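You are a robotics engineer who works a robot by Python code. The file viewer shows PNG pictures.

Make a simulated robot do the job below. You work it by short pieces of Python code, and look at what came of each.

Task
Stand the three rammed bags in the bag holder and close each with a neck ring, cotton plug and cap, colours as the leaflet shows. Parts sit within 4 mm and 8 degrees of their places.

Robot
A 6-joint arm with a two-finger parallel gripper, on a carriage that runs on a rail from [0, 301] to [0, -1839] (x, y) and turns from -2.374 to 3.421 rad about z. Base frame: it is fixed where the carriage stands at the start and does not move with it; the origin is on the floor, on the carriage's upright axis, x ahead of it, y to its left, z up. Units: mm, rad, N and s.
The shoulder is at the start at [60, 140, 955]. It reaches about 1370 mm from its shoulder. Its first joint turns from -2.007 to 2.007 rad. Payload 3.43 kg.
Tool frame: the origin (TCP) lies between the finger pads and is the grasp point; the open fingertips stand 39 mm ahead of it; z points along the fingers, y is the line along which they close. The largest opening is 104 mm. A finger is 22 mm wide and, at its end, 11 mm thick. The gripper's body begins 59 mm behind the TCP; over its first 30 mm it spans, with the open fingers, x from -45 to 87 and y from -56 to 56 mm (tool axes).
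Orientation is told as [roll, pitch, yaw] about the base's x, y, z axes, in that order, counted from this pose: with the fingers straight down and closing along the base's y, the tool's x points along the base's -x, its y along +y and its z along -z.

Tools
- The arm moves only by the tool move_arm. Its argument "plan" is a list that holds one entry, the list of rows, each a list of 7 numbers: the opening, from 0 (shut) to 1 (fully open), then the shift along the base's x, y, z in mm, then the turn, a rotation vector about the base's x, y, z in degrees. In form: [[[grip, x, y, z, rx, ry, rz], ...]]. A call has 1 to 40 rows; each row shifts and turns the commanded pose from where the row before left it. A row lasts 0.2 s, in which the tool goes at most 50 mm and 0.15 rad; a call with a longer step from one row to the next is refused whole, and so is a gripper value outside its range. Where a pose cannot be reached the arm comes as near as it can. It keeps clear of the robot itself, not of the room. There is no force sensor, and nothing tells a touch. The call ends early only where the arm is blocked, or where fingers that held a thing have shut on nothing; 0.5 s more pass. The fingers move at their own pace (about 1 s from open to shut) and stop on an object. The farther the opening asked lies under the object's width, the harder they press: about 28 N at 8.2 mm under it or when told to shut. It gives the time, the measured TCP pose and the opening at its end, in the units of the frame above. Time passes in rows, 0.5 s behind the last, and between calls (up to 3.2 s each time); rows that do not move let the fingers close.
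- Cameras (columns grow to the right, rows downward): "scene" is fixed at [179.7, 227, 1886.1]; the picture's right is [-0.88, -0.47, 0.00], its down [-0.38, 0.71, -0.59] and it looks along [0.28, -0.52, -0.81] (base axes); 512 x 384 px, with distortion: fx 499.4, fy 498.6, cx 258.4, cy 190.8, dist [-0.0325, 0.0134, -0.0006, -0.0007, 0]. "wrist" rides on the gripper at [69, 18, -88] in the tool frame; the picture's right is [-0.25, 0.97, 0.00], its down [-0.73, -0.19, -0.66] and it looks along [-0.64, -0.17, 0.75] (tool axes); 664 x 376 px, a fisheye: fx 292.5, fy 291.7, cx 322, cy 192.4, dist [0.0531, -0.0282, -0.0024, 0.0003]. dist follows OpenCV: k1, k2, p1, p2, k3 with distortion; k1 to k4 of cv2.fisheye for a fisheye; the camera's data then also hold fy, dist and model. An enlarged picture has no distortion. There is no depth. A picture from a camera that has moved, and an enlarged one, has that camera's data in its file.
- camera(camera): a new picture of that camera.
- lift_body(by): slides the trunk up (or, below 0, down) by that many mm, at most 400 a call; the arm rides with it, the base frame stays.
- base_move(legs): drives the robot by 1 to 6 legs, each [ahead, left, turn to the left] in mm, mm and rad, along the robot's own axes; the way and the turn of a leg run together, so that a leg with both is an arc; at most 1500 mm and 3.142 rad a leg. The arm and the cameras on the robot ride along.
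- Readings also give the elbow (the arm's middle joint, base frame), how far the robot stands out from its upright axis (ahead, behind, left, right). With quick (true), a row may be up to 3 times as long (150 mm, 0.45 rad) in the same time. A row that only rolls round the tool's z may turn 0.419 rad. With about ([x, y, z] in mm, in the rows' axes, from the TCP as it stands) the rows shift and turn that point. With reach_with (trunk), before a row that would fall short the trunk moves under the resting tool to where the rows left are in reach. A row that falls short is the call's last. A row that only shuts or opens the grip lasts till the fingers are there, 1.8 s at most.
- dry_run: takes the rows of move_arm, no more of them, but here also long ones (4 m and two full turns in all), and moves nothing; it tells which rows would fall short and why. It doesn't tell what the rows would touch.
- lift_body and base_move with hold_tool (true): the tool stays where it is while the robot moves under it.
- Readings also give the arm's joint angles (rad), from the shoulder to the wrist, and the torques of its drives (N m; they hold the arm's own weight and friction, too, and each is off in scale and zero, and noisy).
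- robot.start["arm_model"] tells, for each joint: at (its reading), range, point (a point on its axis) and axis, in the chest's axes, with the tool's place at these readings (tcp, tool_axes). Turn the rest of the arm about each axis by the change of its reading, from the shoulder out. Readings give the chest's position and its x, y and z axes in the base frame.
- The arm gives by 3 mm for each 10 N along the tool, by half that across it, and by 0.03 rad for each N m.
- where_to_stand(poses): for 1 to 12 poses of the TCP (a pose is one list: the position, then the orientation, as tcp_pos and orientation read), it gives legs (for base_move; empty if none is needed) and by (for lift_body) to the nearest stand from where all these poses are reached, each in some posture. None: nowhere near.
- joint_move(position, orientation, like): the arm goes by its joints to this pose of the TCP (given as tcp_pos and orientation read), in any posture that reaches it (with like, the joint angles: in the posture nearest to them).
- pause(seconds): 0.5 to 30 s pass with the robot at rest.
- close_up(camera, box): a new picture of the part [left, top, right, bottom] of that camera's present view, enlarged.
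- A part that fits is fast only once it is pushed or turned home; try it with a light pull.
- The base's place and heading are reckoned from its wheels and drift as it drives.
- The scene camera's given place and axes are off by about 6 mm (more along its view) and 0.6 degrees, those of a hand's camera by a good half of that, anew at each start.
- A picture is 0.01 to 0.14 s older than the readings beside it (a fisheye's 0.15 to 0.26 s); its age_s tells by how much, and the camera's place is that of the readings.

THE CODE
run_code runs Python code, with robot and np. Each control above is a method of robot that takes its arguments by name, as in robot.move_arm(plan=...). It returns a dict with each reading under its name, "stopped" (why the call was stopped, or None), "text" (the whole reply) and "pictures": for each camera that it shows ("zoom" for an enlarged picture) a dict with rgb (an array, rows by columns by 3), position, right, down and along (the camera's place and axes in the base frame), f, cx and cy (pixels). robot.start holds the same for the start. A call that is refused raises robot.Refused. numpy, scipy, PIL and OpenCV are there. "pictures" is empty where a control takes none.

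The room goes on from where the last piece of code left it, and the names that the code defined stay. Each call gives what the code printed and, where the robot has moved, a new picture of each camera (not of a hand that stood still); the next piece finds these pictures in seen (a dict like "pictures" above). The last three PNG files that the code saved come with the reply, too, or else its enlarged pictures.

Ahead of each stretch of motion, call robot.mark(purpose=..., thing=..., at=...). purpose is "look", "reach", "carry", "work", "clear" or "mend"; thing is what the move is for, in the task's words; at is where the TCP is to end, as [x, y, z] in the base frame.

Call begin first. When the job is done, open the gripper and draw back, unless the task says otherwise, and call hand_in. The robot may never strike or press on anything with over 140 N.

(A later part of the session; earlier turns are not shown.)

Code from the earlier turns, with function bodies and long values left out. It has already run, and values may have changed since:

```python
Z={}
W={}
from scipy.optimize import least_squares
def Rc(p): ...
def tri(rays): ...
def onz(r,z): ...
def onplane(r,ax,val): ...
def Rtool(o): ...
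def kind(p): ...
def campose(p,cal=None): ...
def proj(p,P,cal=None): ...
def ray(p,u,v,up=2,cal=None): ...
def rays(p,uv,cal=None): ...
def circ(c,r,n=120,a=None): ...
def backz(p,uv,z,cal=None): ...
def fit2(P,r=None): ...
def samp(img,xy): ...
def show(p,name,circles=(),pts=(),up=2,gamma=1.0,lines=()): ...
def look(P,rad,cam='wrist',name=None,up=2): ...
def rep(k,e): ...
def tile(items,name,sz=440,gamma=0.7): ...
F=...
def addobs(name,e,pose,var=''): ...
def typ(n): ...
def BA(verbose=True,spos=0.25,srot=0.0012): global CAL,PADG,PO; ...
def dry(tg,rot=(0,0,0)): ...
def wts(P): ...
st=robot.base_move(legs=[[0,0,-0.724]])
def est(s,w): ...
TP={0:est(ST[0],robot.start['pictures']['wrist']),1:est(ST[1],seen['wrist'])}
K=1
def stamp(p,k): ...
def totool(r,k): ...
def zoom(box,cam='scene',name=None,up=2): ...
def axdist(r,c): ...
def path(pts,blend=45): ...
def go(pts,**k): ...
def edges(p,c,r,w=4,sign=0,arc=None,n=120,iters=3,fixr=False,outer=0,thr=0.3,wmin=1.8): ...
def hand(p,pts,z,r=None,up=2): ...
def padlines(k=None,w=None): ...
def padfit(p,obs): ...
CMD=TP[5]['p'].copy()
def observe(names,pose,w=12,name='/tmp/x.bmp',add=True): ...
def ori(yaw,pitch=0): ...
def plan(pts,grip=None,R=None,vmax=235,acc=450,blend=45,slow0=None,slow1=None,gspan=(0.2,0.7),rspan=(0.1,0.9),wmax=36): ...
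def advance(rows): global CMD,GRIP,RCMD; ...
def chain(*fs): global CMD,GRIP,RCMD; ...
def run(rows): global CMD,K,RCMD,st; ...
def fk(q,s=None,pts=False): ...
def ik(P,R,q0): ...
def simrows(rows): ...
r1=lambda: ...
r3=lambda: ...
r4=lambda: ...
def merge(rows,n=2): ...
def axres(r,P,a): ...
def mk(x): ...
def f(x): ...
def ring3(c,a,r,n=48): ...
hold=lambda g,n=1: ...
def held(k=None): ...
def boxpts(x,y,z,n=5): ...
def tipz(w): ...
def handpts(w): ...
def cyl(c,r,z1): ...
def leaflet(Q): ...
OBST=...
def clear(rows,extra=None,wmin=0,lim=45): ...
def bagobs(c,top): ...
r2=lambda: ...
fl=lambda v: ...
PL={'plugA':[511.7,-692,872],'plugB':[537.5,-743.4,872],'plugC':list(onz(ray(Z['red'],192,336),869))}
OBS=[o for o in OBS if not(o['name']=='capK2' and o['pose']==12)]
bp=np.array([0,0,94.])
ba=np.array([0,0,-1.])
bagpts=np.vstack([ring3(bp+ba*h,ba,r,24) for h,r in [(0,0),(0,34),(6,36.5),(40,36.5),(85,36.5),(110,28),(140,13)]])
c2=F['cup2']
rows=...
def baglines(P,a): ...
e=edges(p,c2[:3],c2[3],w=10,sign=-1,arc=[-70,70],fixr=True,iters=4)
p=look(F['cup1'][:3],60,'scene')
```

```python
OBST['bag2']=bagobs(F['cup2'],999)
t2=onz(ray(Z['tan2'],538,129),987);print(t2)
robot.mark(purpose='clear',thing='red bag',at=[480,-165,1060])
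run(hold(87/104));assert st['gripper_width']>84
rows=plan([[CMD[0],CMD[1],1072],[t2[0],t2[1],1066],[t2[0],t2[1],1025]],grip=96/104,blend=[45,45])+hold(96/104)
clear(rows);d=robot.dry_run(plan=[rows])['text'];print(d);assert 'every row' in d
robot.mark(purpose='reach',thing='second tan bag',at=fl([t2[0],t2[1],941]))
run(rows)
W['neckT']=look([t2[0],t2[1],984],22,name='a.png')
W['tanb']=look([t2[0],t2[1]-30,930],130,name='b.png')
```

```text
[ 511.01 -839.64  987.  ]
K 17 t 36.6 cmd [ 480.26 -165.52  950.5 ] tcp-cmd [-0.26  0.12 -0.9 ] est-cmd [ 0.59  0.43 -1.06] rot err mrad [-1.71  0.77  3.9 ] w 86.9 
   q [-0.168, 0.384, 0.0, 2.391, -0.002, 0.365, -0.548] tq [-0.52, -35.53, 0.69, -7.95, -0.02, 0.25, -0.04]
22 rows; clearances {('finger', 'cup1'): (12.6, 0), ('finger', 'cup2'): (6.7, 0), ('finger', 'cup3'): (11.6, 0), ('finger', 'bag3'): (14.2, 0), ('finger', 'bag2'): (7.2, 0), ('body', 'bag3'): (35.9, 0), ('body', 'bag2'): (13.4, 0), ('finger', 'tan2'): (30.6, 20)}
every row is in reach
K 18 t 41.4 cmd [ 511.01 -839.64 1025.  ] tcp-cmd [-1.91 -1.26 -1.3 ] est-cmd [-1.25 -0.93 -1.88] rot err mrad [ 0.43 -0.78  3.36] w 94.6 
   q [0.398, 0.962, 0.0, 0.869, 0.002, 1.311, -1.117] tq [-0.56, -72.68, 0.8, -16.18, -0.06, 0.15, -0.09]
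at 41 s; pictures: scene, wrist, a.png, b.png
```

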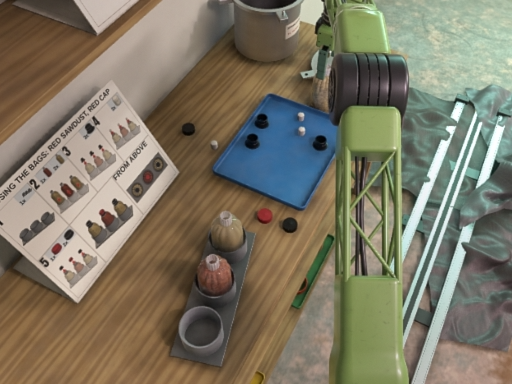

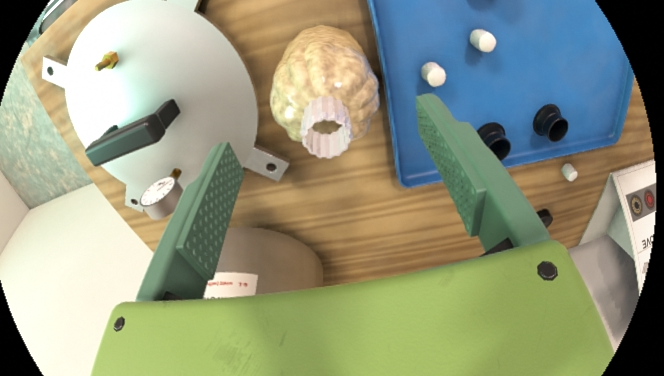

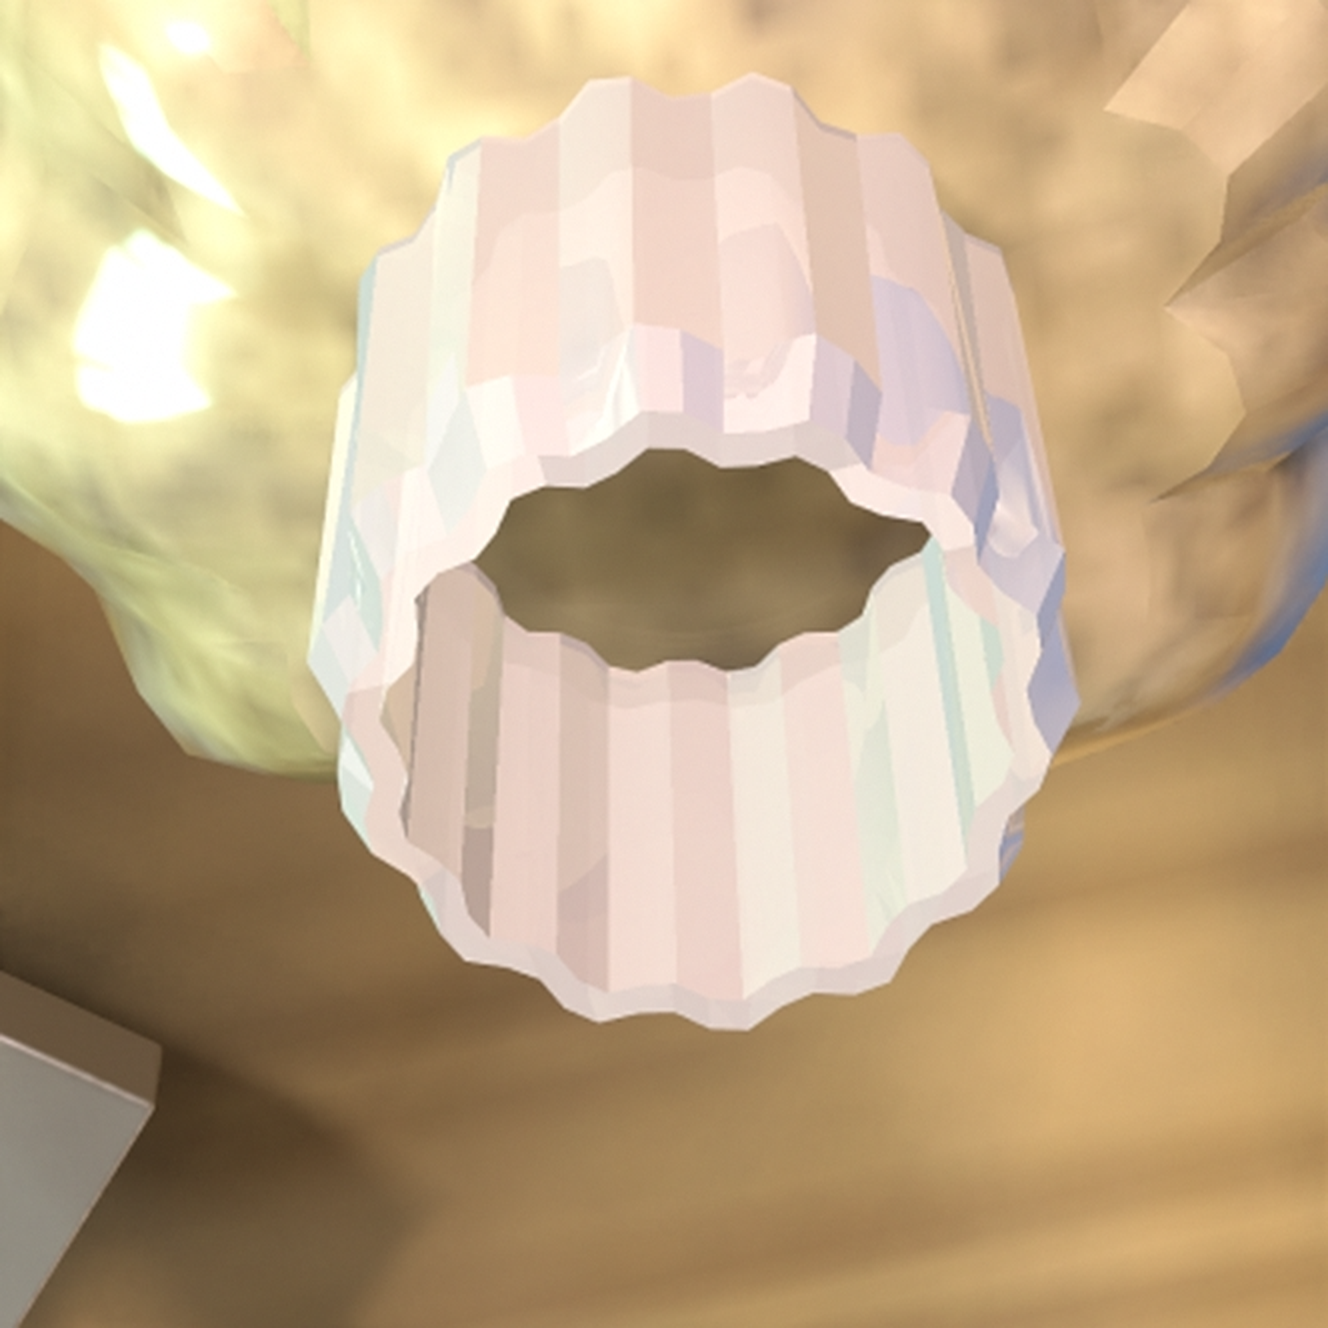

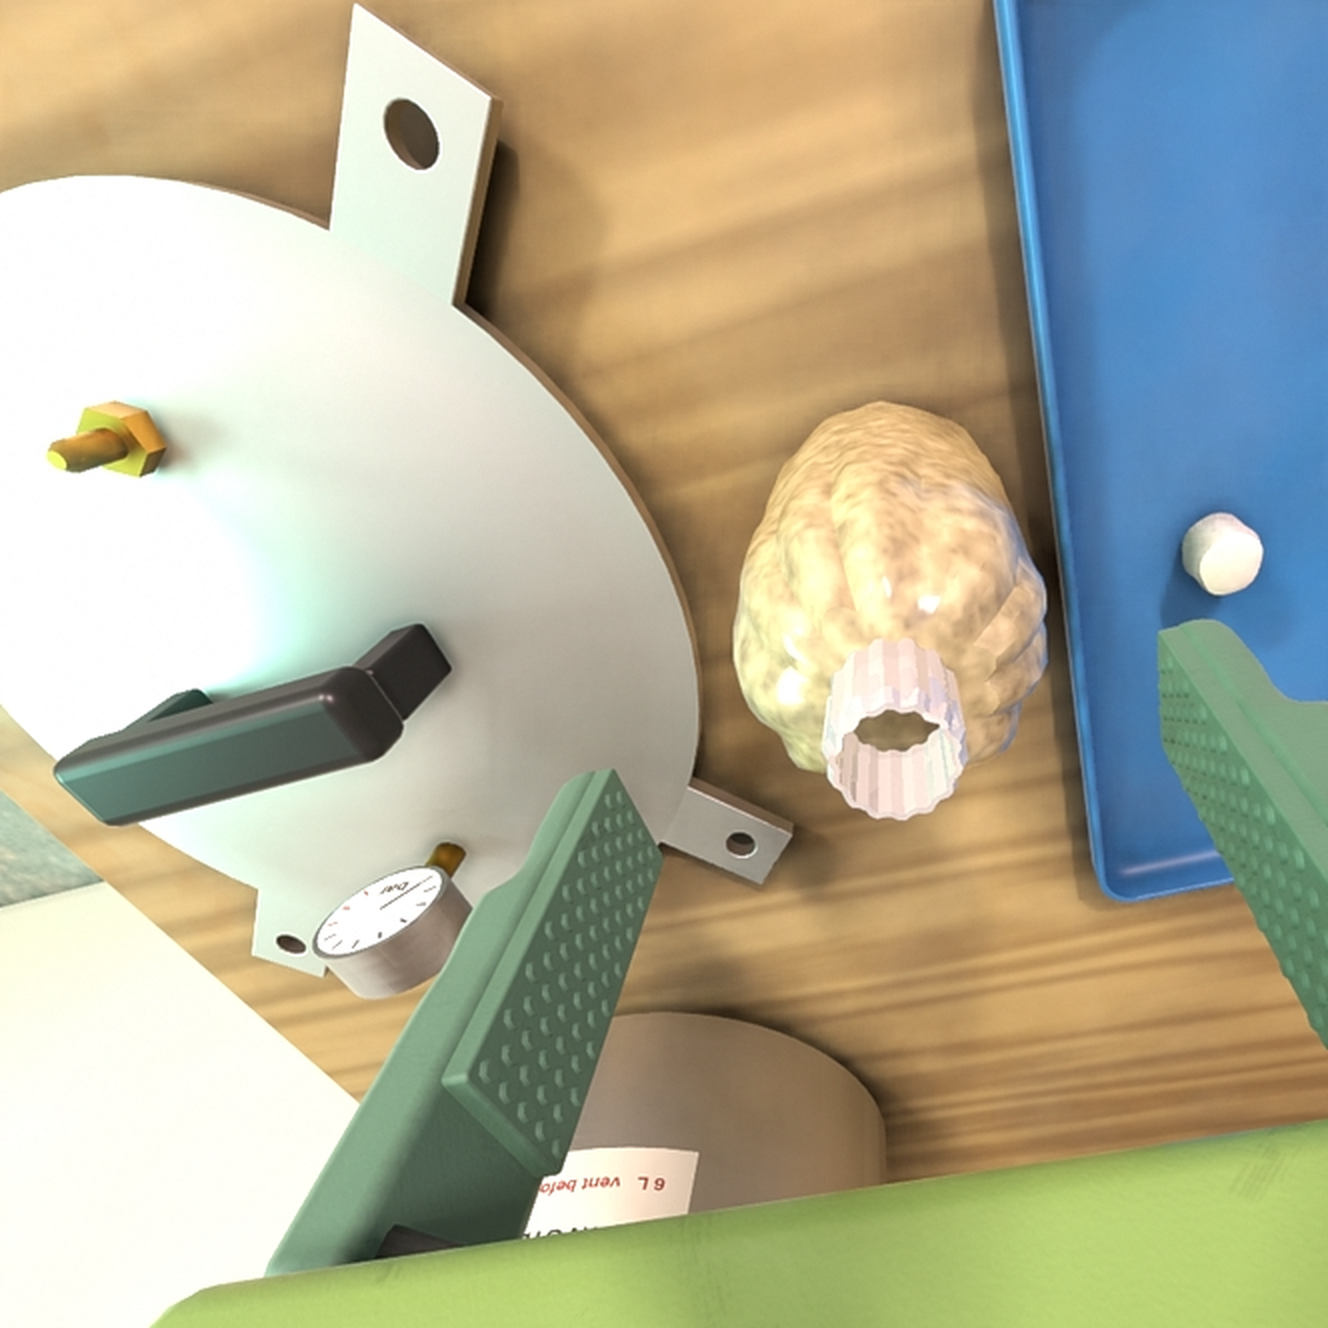

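```python
observe(['ringA'],K,w=14,name='c.png');BA(True,0.7,0.001)
tp=[(657,410),(822,428),(948,498),(1032,615),(1040,775),(990,895),(880,985),(735,1030),(595,1020),(465,958),(372,845),(345,710),(392,570),(500,462)]
for z in (985,987):rep('neckT',hand(W['neckT'],tp,z))
e=hand(W['neckT'],tp,986);u=(proj(W['neckT'],e['c'])[0]+.5)*2-.5
print(tri([ray(Z['tan2'],538,129),ray(W['neckT'],*u)]))
print('lid hole',tri([ray(Z['tan2'],286,222),ray(W['tanb'],741,843)]),tri([ray(Z['tan2'],1013,471),ray(W['tanb'],411,133)]))
print('handle post',onz(ray(W['tanb'],437,645),857),onz(ray(Z['tan2'],735,175),857))
for k in PL:W[k+'18']=look(np.array(PL[k])-[0,0,10],22)
tile([(W[k+'18'],[(PL[k],9)],[]) for k in PL],'a.png',gamma=2)
for k in('cup2','cup3'):Z['n'+k]=look([*F[k][:2],970],60,'scene')
tile([(Z['n'+k],[([*F[k][:2],997.5],12),(F[k][:3],F[k][3])],[]) for k in('cup2','cup3')],'b.png',sz=660,gamma=1)
```

```text
ringA@18 [ 617.54 -597.23  876.32] r 15.70 rms 0.05 n 67
scene [ 1.73 -0.8  -5.43  3.16  9.92  0.7 ] wrist [-1.07  0.1  -1.88  5.45  0.74  8.37] +- [0.18 0.42 1.11 0.87 0.96 0.93] pad [ 10.5  -29.83  38.64   0.26]
{'cap': 18.31, 'cup': 44.52, 'ring': 15.81, 'ringin': 14.25}
capK1 [ 408.62 -399.54  861.53   18.31] +- [0.58 0.53] 1.11
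capK2 [ 803.41 -557.46  861.53   18.31] +- [0.71 0.69] 1.11
capR [ 475.88 -394.81  861.53   18.31] +- [0.57 0.5 ] 1.11
cup1 [451.94 -59.08 909.54  44.52] +- [0.62 0.46] 1.12
cup2 [ 480.99 -165.31  909.54   44.52] +- [0.58 0.46] 1.12
cup3 [ 509.84 -271.48  909.54   44.52] +- [0.56 0.48] 1.12
ringA [ 617.66 -596.18  876.19   15.81] +- [0.64 0.6 ] 1.11
ringB [ 629.64 -677.29  876.19   15.81] +- [0.68 0.68] 1.11
ringC [ 448.44 -679.19  876.19   15.81] +- [0.66 0.7 ] 1.11
pose 0 [-0.   -0.68 -0.35  0.19  0.15 -0.1 ]
pose 1 [ 0.29 -0.07  0.6   0.8   0.17  1.49]
pose 2 [ 0.01  0.63  1.08 -0.34 -0.36 -1.2 ]
pose 3 [ 0.07  0.11 -0.38  0.05 -0.04  0.02]
pose 12 [ 0.13  0.18 -0.75 -0.22 -0.31 -0.4 ]
pose 15 [ 0.08 -0.28  1.35 -0.26  0.28  0.45]
pose 18 [ 0.13  0.05 -0.6   0.06  0.28  0.  ]
neckT [ 512.32 -839.41  985.  ] r 12.10 rms 0.06 n 14
neckT [ 511.17 -839.16  987.  ] r 11.91 rms 0.06 n 14
(array([ 511.02, -839.13,  987.5 ]), array([0.12, 0.12]))
lid hole (array([ 600.1 , -919.44,  863.66]), array([0.65, 0.65])) (array([ 399.57, -919.07,  864.23]), array([0.38, 0.38]))
handle post [ 504.54 -987.68  857.  ] [  505.88 -1000.85   857.  ]
at 41 s; pictures: c.png, a.png, b.png
```

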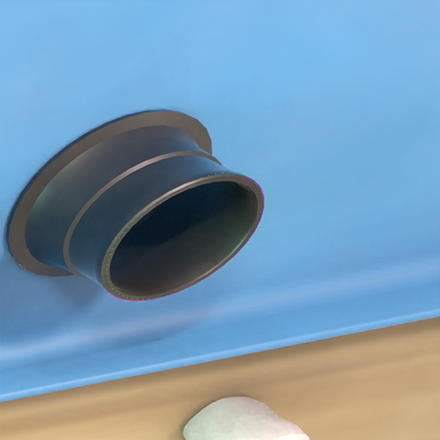

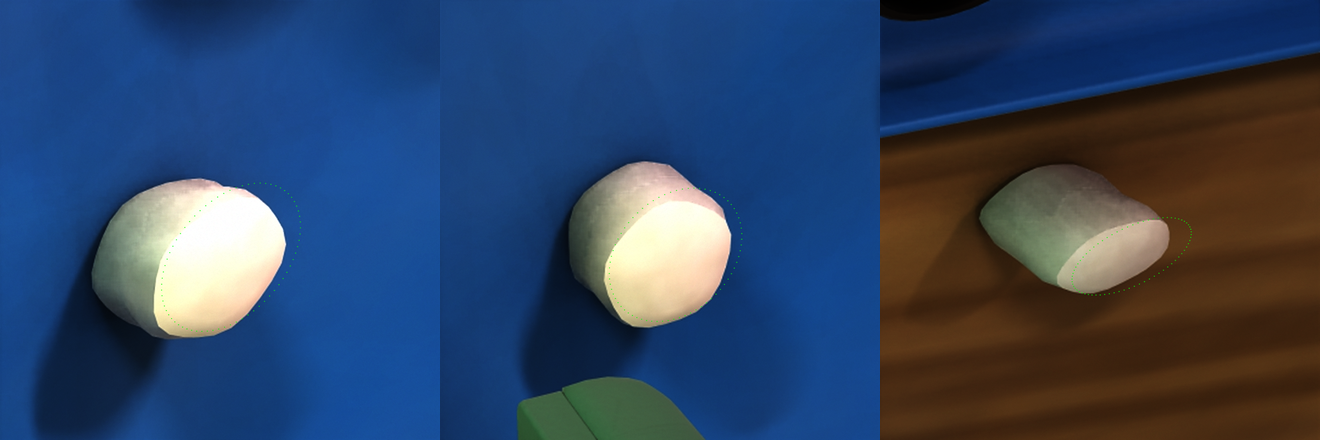

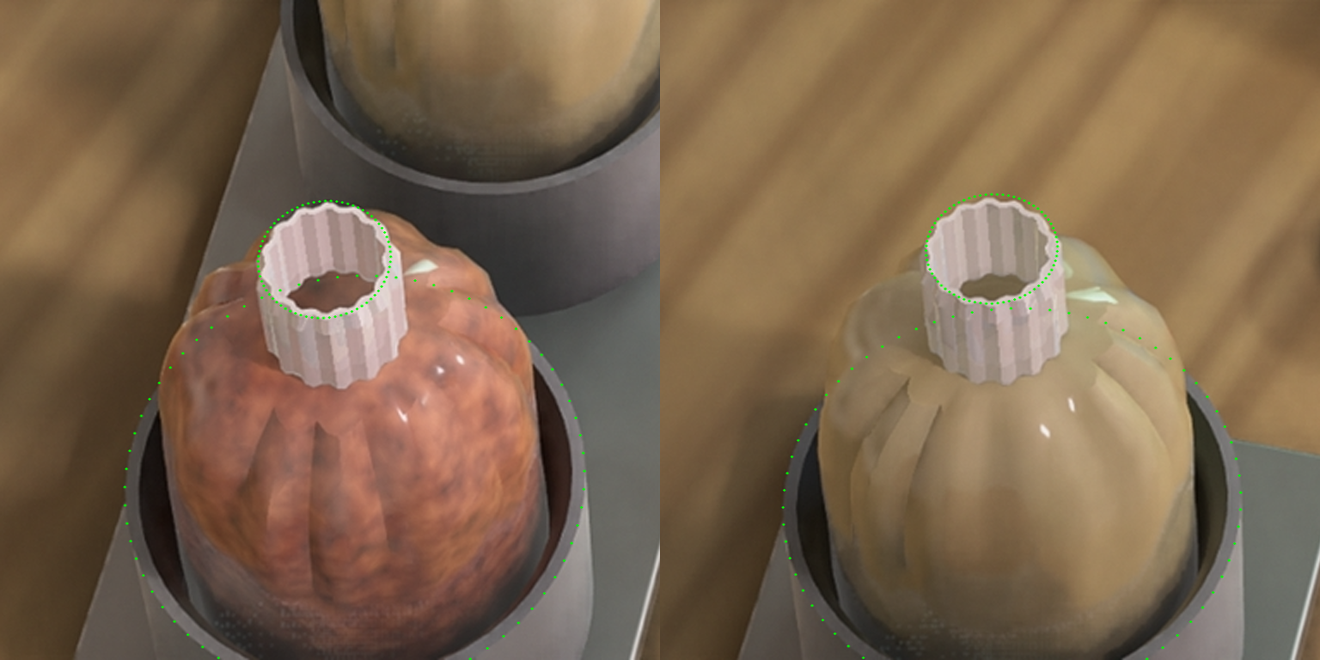

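```python
robot.mark(purpose='reach',thing='second tan bag',at=[511.5,-839,941.5])
run(plan([[511.9,-838.6,1005],[511.9,-838.6,941.7]],grip=86/104,vmax=130,acc=350,gspan=(0.4,0.95))+hold(86/104)+hold(0,2))
W['t0']=zoom([220,10,440,300],'wrist');show(W['t0'],'a.png',lines=baglines(*held()),up=1)
del OBST['tan2']
c1=F['cup1']
rows=plan([[CMD[0],CMD[1],1030],[640,-270,1034],[585,-59,1034],[c1[0],c1[1],1032],[c1[0],c1[1],1015]],blend=[50,130,90,25],vmax=200,acc=300,slow0=(10,50))+hold(0)
clear(rows,bagpts,72.7);print(robot.dry_run(plan=[rows])['text'])
```

```text
K 19 t 44.1 cmd [ 511.9 -838.6  941.7] tcp-cmd [0.2 0.3 0.2] est-cmd [ 0.25 -0.04  0.19] rot err mrad [ 1.37 -0.14  4.38] w 72.4 
   q [0.396, 1.0, 0.0, 0.962, 0.0, 1.18, -1.114] tq [-0.34, -75.58, 0.61, -17.44, 0.01, 0.14, -0.09]
31 rows; clearances {('held', 'table'): (0.6, 0), ('held', 'bag3'): (43.8, 19), ('held', 'cup1'): (10.0, 29), ('held', 'bag2'): (33.7, 27), ('finger', 'bag2'): (33.0, 30), ('held', 'cup2'): (32.7, 29)}
every row is in reach
at 44 s; pictures: scene, wrist, a.png
```

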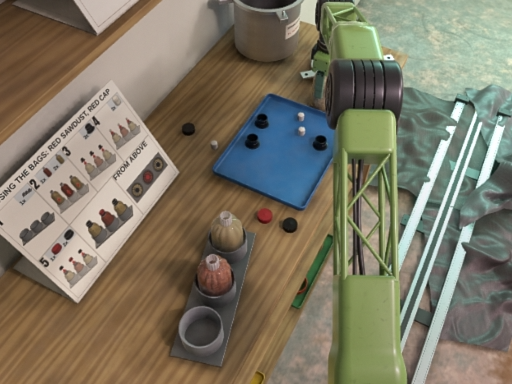

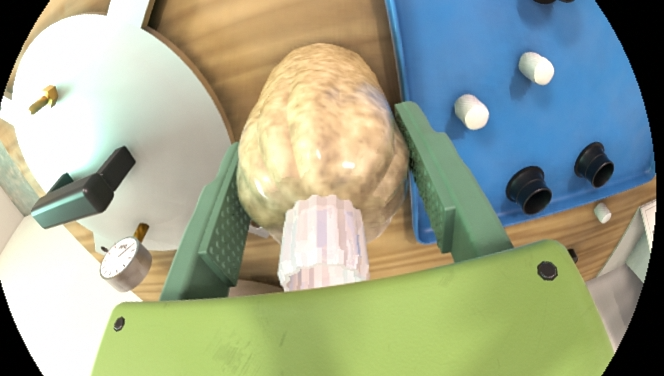

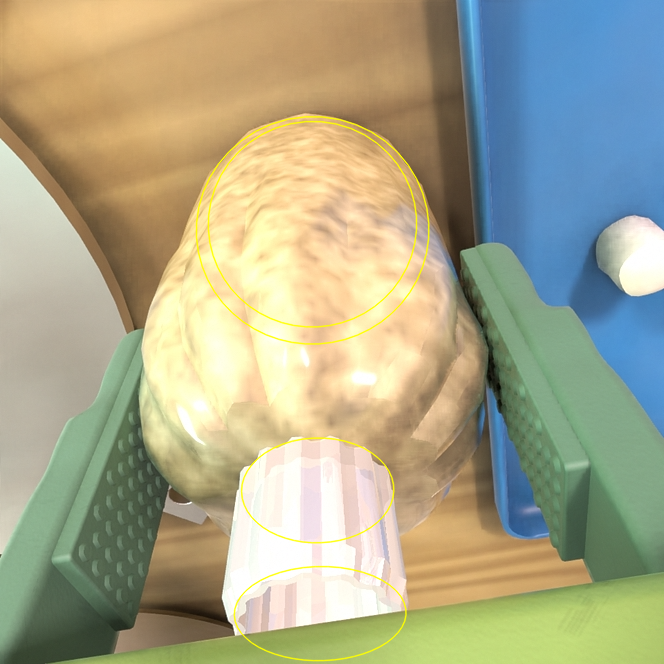

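```python
observe(['ringA','ringB'],K,w=14)
for k in ('plugA','plugB'):W[k+'19']=look(np.array(PL[k])-[0,0,10],22)
d=robot.dry_run(plan=[rows+[[0,0,0,-35,0,0,0],[0,0,0,-35,0,0,0]]])['text'];print(d);assert 'every row' in d
robot.mark(purpose='carry',thing='second tan bag',at=fl([c1[0],c1[1],950]))
run(rows)
W['t2']=zoom([220,10,440,300],'wrist');show(W['t2'],'a.png',lines=baglines(*held()),circles=[(c1[:3],c1[3])])
p=look(c1[:3],60);e=edges(p,c1[:3],c1[3],w=10,sign=-1,arc=[-85,85],fixr=True,iters=4);rep('cup1',e);print(np.array(c1),held())
Z['t2']=look([452,-59,950],100,'scene');show(Z['t2'],'b.png',lines=baglines(*held()),circles=[(c1[:3],c1[3])])
```

```text
ringA@19 [ 620.99 -592.17  876.19] r 14.98 rms 0.23 n 63
ringB@19 [ 632.97 -674.48  876.19] r 14.95 rms 0.19 n 58
every row is in reach
K 20 t 51.2 cmd [ 451.94  -59.08 1015.  ] tcp-cmd [-0.34 -0.32  2.4 ] est-cmd [ 0.54 -0.46  1.78] rot err mrad [0.62 0.3  3.93] w 72.4 
   q [-0.339, 0.208, 0.0, 2.466, 0.002, 0.468, -0.38] tq [-0.24, -27.41, 0.76, -9.69, 0.04, 0.27, -0.07]
cup1 [452.08 -58.58 909.54] r 44.52 rms 0.07 n 30
[451.94 -59.08 909.54  44.52] (array([452.44, -59.48, 922.78]), array([ 0., -0.,  1.]))
at 51 s; pictures: scene, wrist, a.png, b.png
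```

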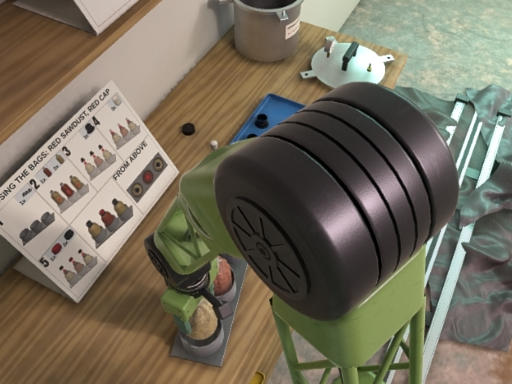

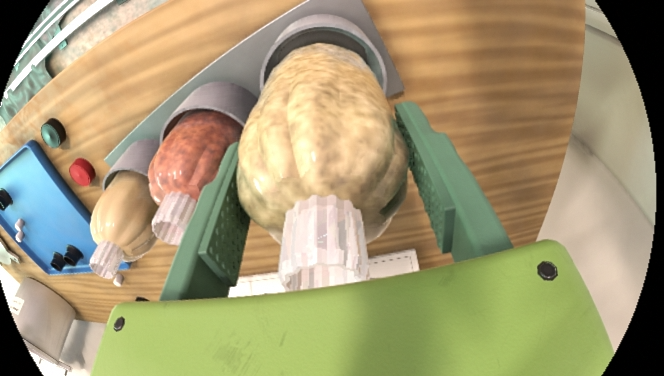

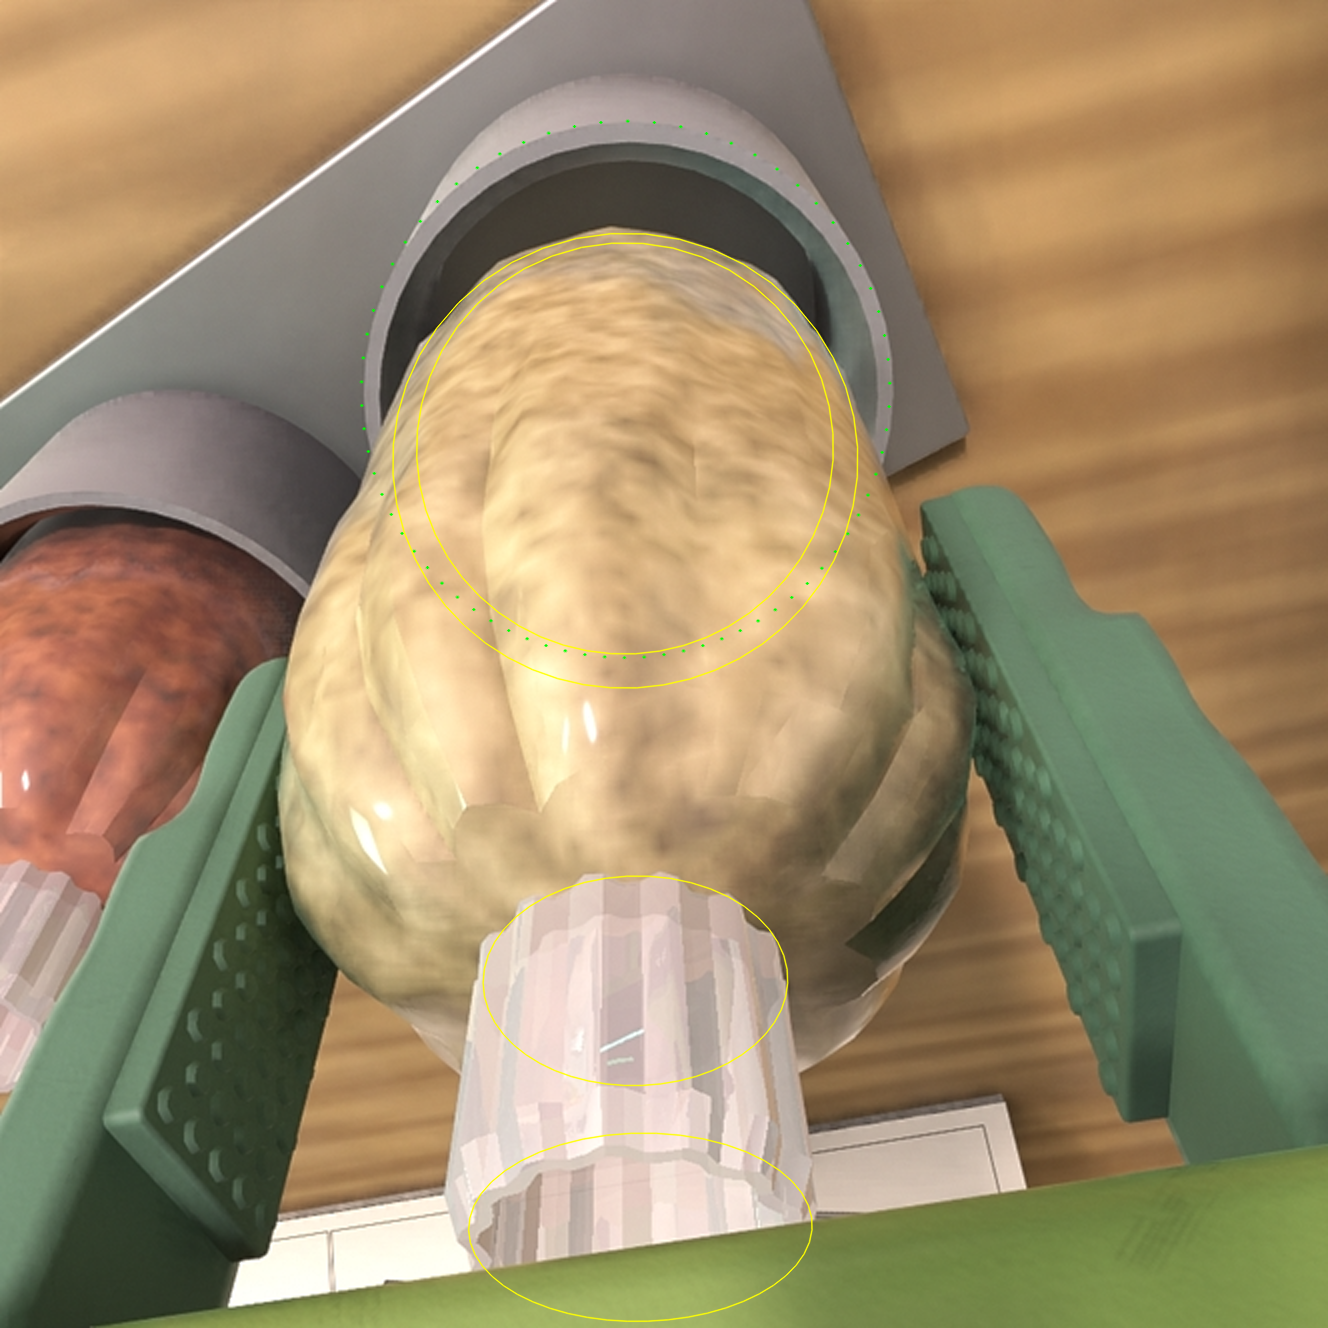

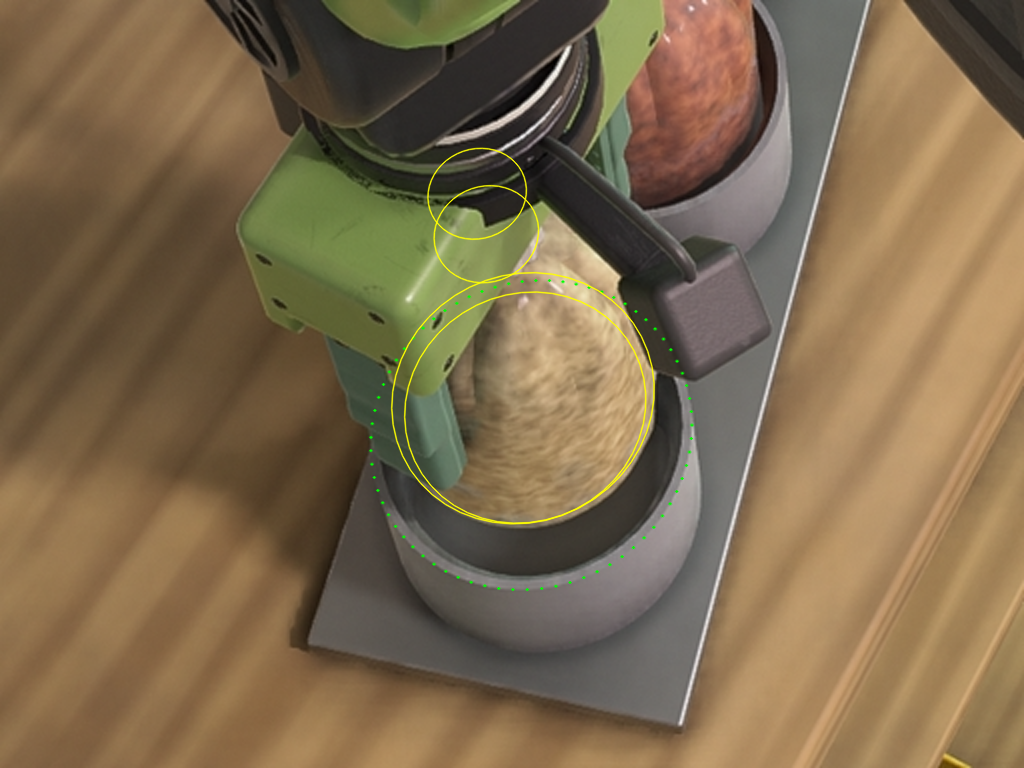

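```python
bad=[o for o in OBS if o['pose']==19];OBS=[o for o in OBS if o['pose']!=19]
tile([(o['p'],[(F[o['name']][:3],15.8)],[o['uv']]) for o in bad],'b.png')
run(plan([CMD+[-0.1,0.7,-10],[CMD[0]-.1,CMD[1]+.7,950.3]],vmax=90,acc=250,slow1=(8,30))+hold(0))
p=W['ringA12'];e=edges(p,F['ringA'][:3],15.8,w=10,arc=[80,280],outer=1,wmin=5);rep('top',e);c=e['c']
def coax(p,pts,c,z0,up=2):
    uv=(np.array(pts,float)+.5)/up-.5
    s=least_squares(lambda x:np.hypot(*(backz(p,uv,x[0])[:,:2]-c[:2]).T)-x[1],[z0,15]);return np.array([s.x[0]-c[2],s.x[1],s.fun.std()])
for nm,pts in {'top inner':[(545,541),(330,730),(700,1050),(897,835),(400,915),(760,612)],
 'step in':[(610,427),(470,457),(760,462),(900,572),(975,745),(960,850),(420,505)],
 'step out':[(610,405),(470,437),(770,443),(915,555),(991,740),(975,850),(405,500)],
 'flare base':[(655,292),(490,335),(397,465),(850,341),(1000,476),(1071,660),(1040,805)],
 'flange top':[(660,227),(480,270),(345,440),(870,282),(1050,448),(1127,650),(1090,825),(975,930)],
 'flange bottom':[(660,220),(870,273),(1060,440),(1137,650),(1125,750),(560,230)],
 'bore bottom':[(448,570),(490,690),(590,792),(700,850),(810,872),(885,865)]}.items(): print(nm,coax(p,pts,c,865))
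```

```text
K 21 t 52.9 cmd [451.84 -58.38 950.3 ] tcp-cmd [-0.74  0.38  1.9 ] est-cmd [ 0.13 -0.66  2.05] rot err mrad [-1.65  0.43  3.98] w 72.4 
   q [-0.342, 0.323, 0.0, 2.534, -0.003, 0.283, -0.374] tq [-0.25, -28.98, 1.12, -5.69, 0.12, 0.17, -0.07]
top [ 617.62 -595.87  876.19] r 15.80 rms 0.03 n 65
top inner [ 0.37 14.32  0.07]
step in [-10.77  15.72   0.09]
step out [-11.97  16.37   0.07]
flare base [-22.18  18.44   0.07]
flange top [-23.31  21.37   0.12]
flange bottom [-24.46  21.46   0.11]
bore bottom [-25.19  16.56   0.13]
at 53 s; pictures: scene, wrist, b.png
```

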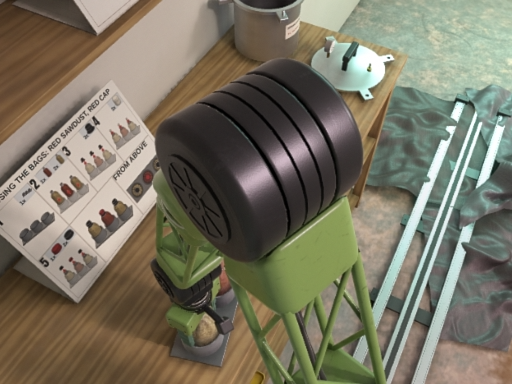

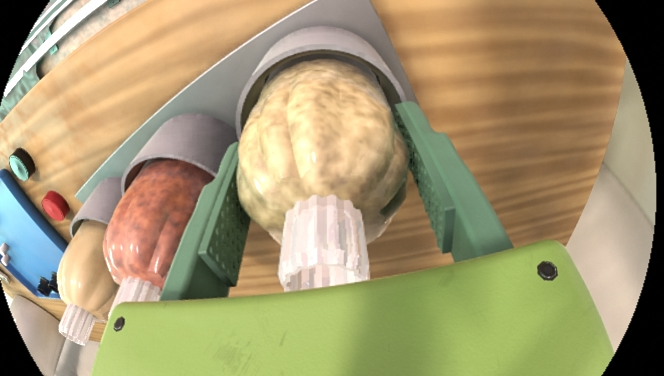

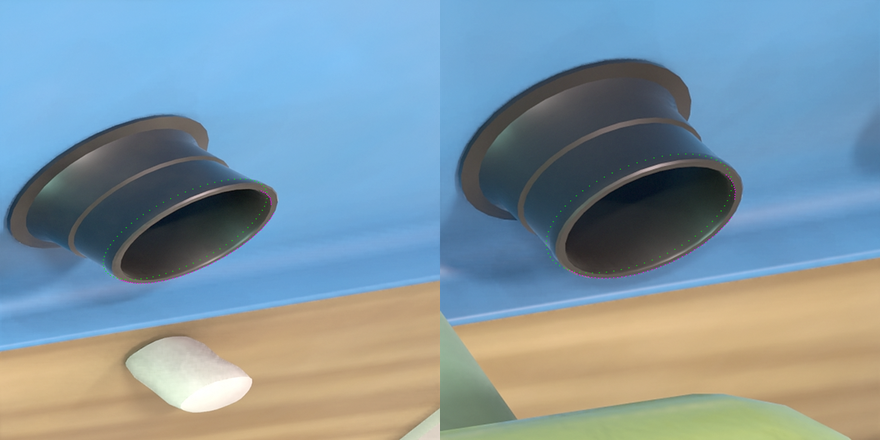

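```python
OBST['bag1']=bagobs(F['cup1'],999)
for k in('ringA','ringB','ringC'):OBST[k]=(lambda a,b:lambda Q:np.minimum(a(Q),b(Q)))(cyl(F[k],16.5,876.5),cyl(F[k],21.5,855))
for k in PL:OBST[k]=cyl(PL[k],10,PL[k][2])
def safe(rows,extra=None,wmin=0,lim=25):
    clear(rows,extra,wmin,lim);d=robot.dry_run(plan=[rows])['text'];assert 'every row' in d,d
robot.mark(purpose='clear',thing='second tan bag',at=[452,-58,1060])
run(hold(87/104));assert st['gripper_width']>84
f=F['ringA'];Tg=np.array([f[0],f[1],f[2]-9.3+tipz(31.6)])
rows=plan([[CMD[0],CMD[1],1068],[545,-360,1060],Tg+[0,0,60],Tg],grip=48/104,blend=[40,90,45],gspan=(0.25,0.6),slow1=(12,60))+hold(48/104)
safe(rows)
robot.mark(purpose='reach',thing='first neck ring',at=fl(Tg))
run(rows)
def padlines(k=None,w=None):
    T=TP[K if k is None else k];w=T['w'] if w is None else w;L=[];dz=tipz(w)-PADG[2]
    for sy in(-1,1):
        y=sy*(w/2+PADG[3]);h=PADG[0]
        L.append([T['p']+T['R']@(np.array(q)+[0,0,dz]) for q in [(h,y,PADG[2]),(-h,y,PADG[2]),(-h,y,PADG[1]),(h,y,PADG[1]),(h,y,PADG[2])]])
    return L
def bysize(e,r):
    o,_=campose(e['p']);return o+(e['c']-o)*r/e['r']
def intool(P,k=None):
    T=TP[k or K];return T['R'].T@(np.array(P)-T['p'])
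def inworld(q,k=None):
    T=TP[k or K];return T['p']+T['R']@np.array(q,float)
p=look(f[:3],42);e=edges(p,f[:3],15.8,w=22,arc=[85,275],outer=1,wmin=6,iters=5);rep('ring',e);print('in tool',intool(e['c']),'by size',intool(bysize(e,15.8)))
show(p,'a.png',pts=[e['uv']],lines=padlines(),gamma=.8)
```

```text
K 22 t 53.5 cmd [451.84 -58.38 950.3 ] tcp-cmd [-0.44 -0.72  1.5 ] est-cmd [ 0.38 -0.58  0.24] rot err mrad [-0.67  0.44  3.33] w 87.0 
   q [-0.342, 0.325, 0.0, 2.536, -0.002, 0.281, -0.375] tq [-0.05, -31.05, 0.83, -6.14, 0.08, 0.22, -0.15]
21 rows; clearances {('finger', 'cup1'): (6.5, 0), ('finger', 'cup2'): (12.2, 0), ('finger', 'bag2'): (15.6, 0), ('finger', 'bag1'): (6.8, 0), ('body', 'bag1'): (13.2, 0), ('finger', 'ringA'): (7.4, 18), ('finger', 'table'): (15.1, 20)}
K 23 t 58.1 cmd [ 617.66 -596.18  893.09] tcp-cmd [-0.76 -0.62  1.61] est-cmd [-0.02 -1.05  0.44] rot err mrad [ 0.16 -2.35  4.83] w 48.9 
   q [0.171, 0.82, 0.0, 1.511, 0.002, 0.808, -0.892] tq [-0.18, -64.02, 1.02, -13.21, -0.02, 0.21, -0.06]
ring [ 619.02 -595.49  876.19] r 15.95 rms 0.05 n 62
in tool [-1.35  1.72 17.35] by size [-0.69  1.87 16.36]
at 58 s; pictures: scene, wrist, a.png
```

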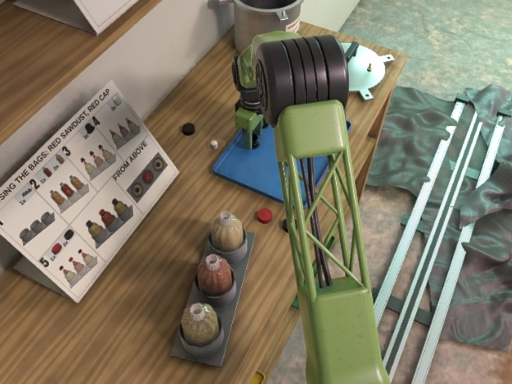

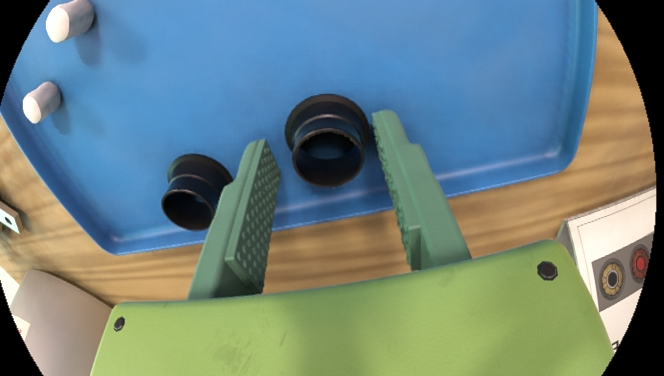

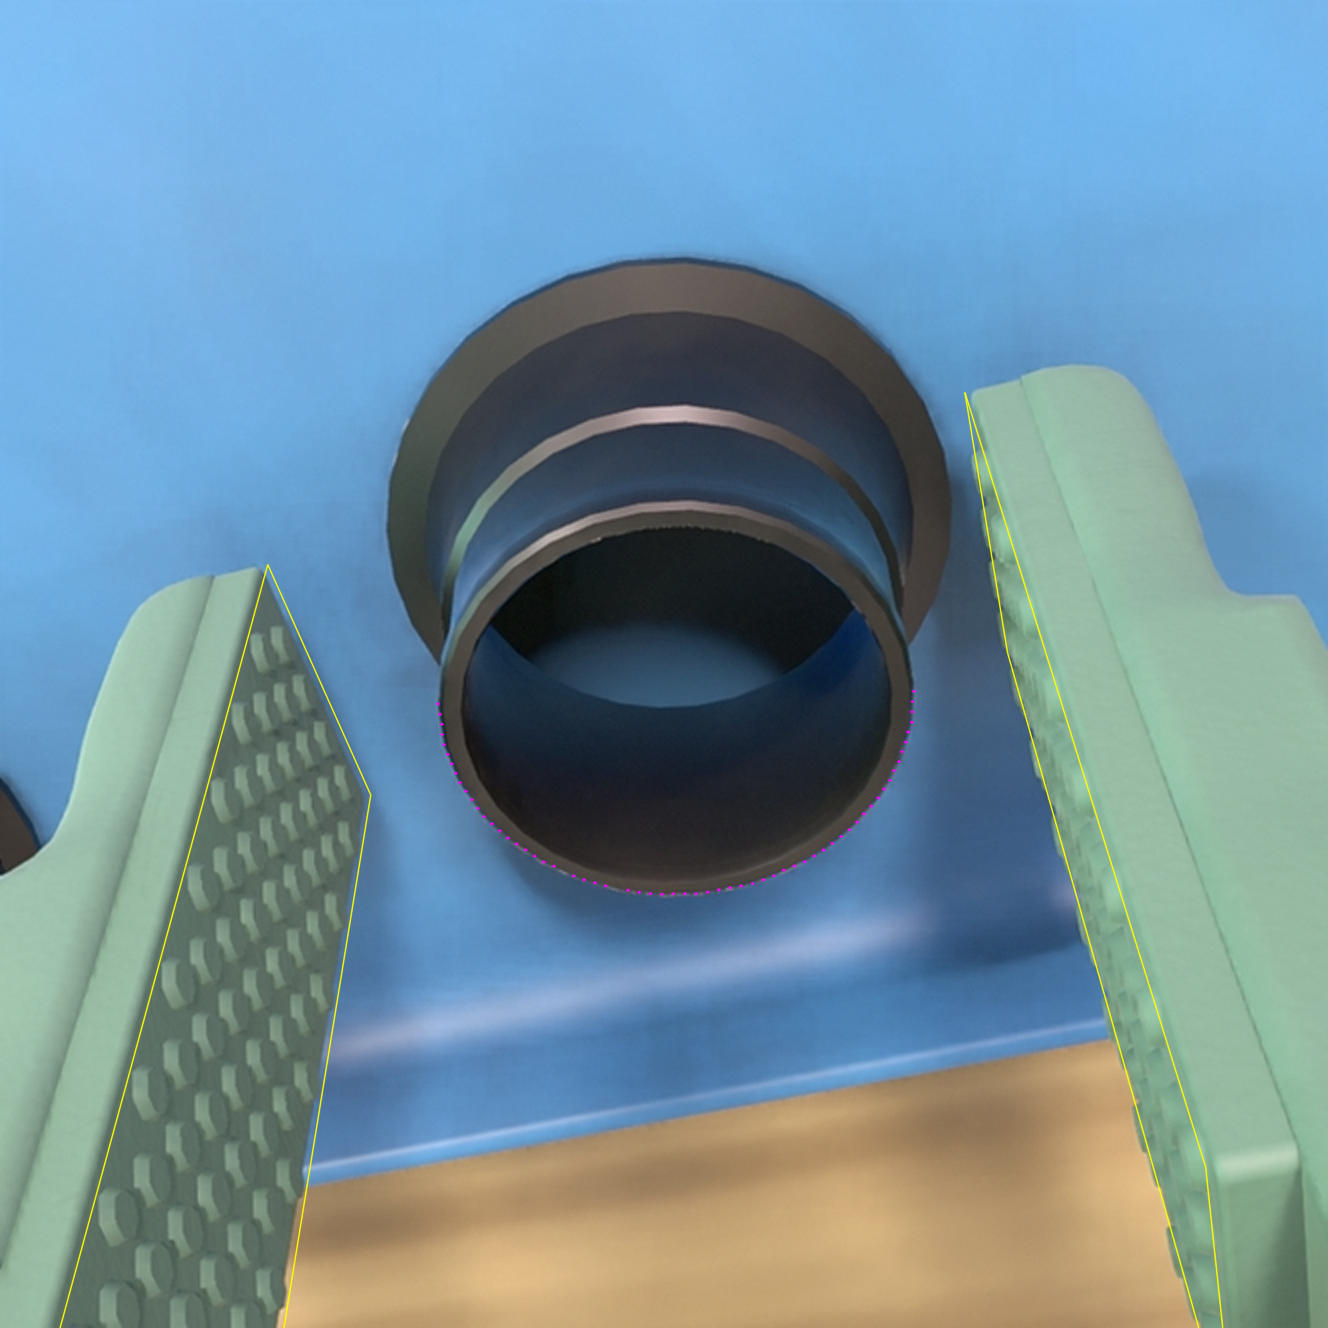

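```python
addobs('ringA',e,K)
for k in ('plugA','plugB'):W[k+'23']=look(np.array(PL[k])-[0,0,10],22)
for k in('cup1','cup2','cup3'):Z['n'+k]=look([*F[k][:2],990],35,'scene')
tile([(Z['n'+k],[([*F[k][:2],997.5],12)],[]) for k in('cup1','cup2','cup3')],'b.png',sz=500,gamma=1)
run([[40/104,0.7,1.8,0,0,0,0]]+hold(0,2))
def ringinhand(name='a.png',z=16.4):
    c=inworld([0,0,z]);p=look(c,36);e=edges(p,c,15.8,w=20,arc=[110,250],outer=1,wmin=6,iters=5);rep('ring',e)
    e2=edges(p,e['c']+[0,0,.35],14.3,w=5,arc=[-70,70,110,250],sign=1);rep('inner',e2)
    e3=edges(p,e2['c']-[0,0,24.8],21.45,w=14,arc=[-100,100],sign=1,iters=4);rep('flange',e3)
    print('top',intool(e['c']),intool(bysize(e,15.8)),'inner',intool(e2['c']),intool(bysize(e2,14.3)),'flange',intool(e3['c']),intool(bysize(e3,21.45)))
    show(p,name,pts=[e['uv'],e2['uv'],e3['uv']],lines=padlines(),gamma=.8);return p
W['ringh']=ringinhand()
```

```text
ringA@23 [ 619.02 -595.49  876.19] r 15.95 rms 0.05 n 62
K 24 t 59.0 cmd [ 618.36 -594.38  893.09] tcp-cmd [ 0.24 -0.52  0.71] est-cmd [ 0.82 -0.54  0.38] rot err mrad [ 0.04 -3.33  3.83] w 30.1 
   q [0.168, 0.819, 0.0, 1.513, 0.002, 0.808, -0.888] tq [0.06, -61.04, 0.45, -13.02, 0.03, 0.16, -0.13]
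ring [ 617.56 -595.16  877.07] r 15.73 rms 0.06 n 42
inner [ 617.64 -595.2   877.42] r 14.18 rms 0.08 n 91
flange [ 617.8  -595.17  852.62] r 21.33 rms 0.08 n 56
top [ 1.67 -0.24 16.39] [ 1.36 -0.32 16.88] inner [ 1.6  -0.28 16.04] [ 1.02 -0.43 16.93] flange [ 1.52 -0.25 40.85] [ 1.13 -0.35 41.58]
at 59 s; pictures: scene, wrist, b.png, a.png
```

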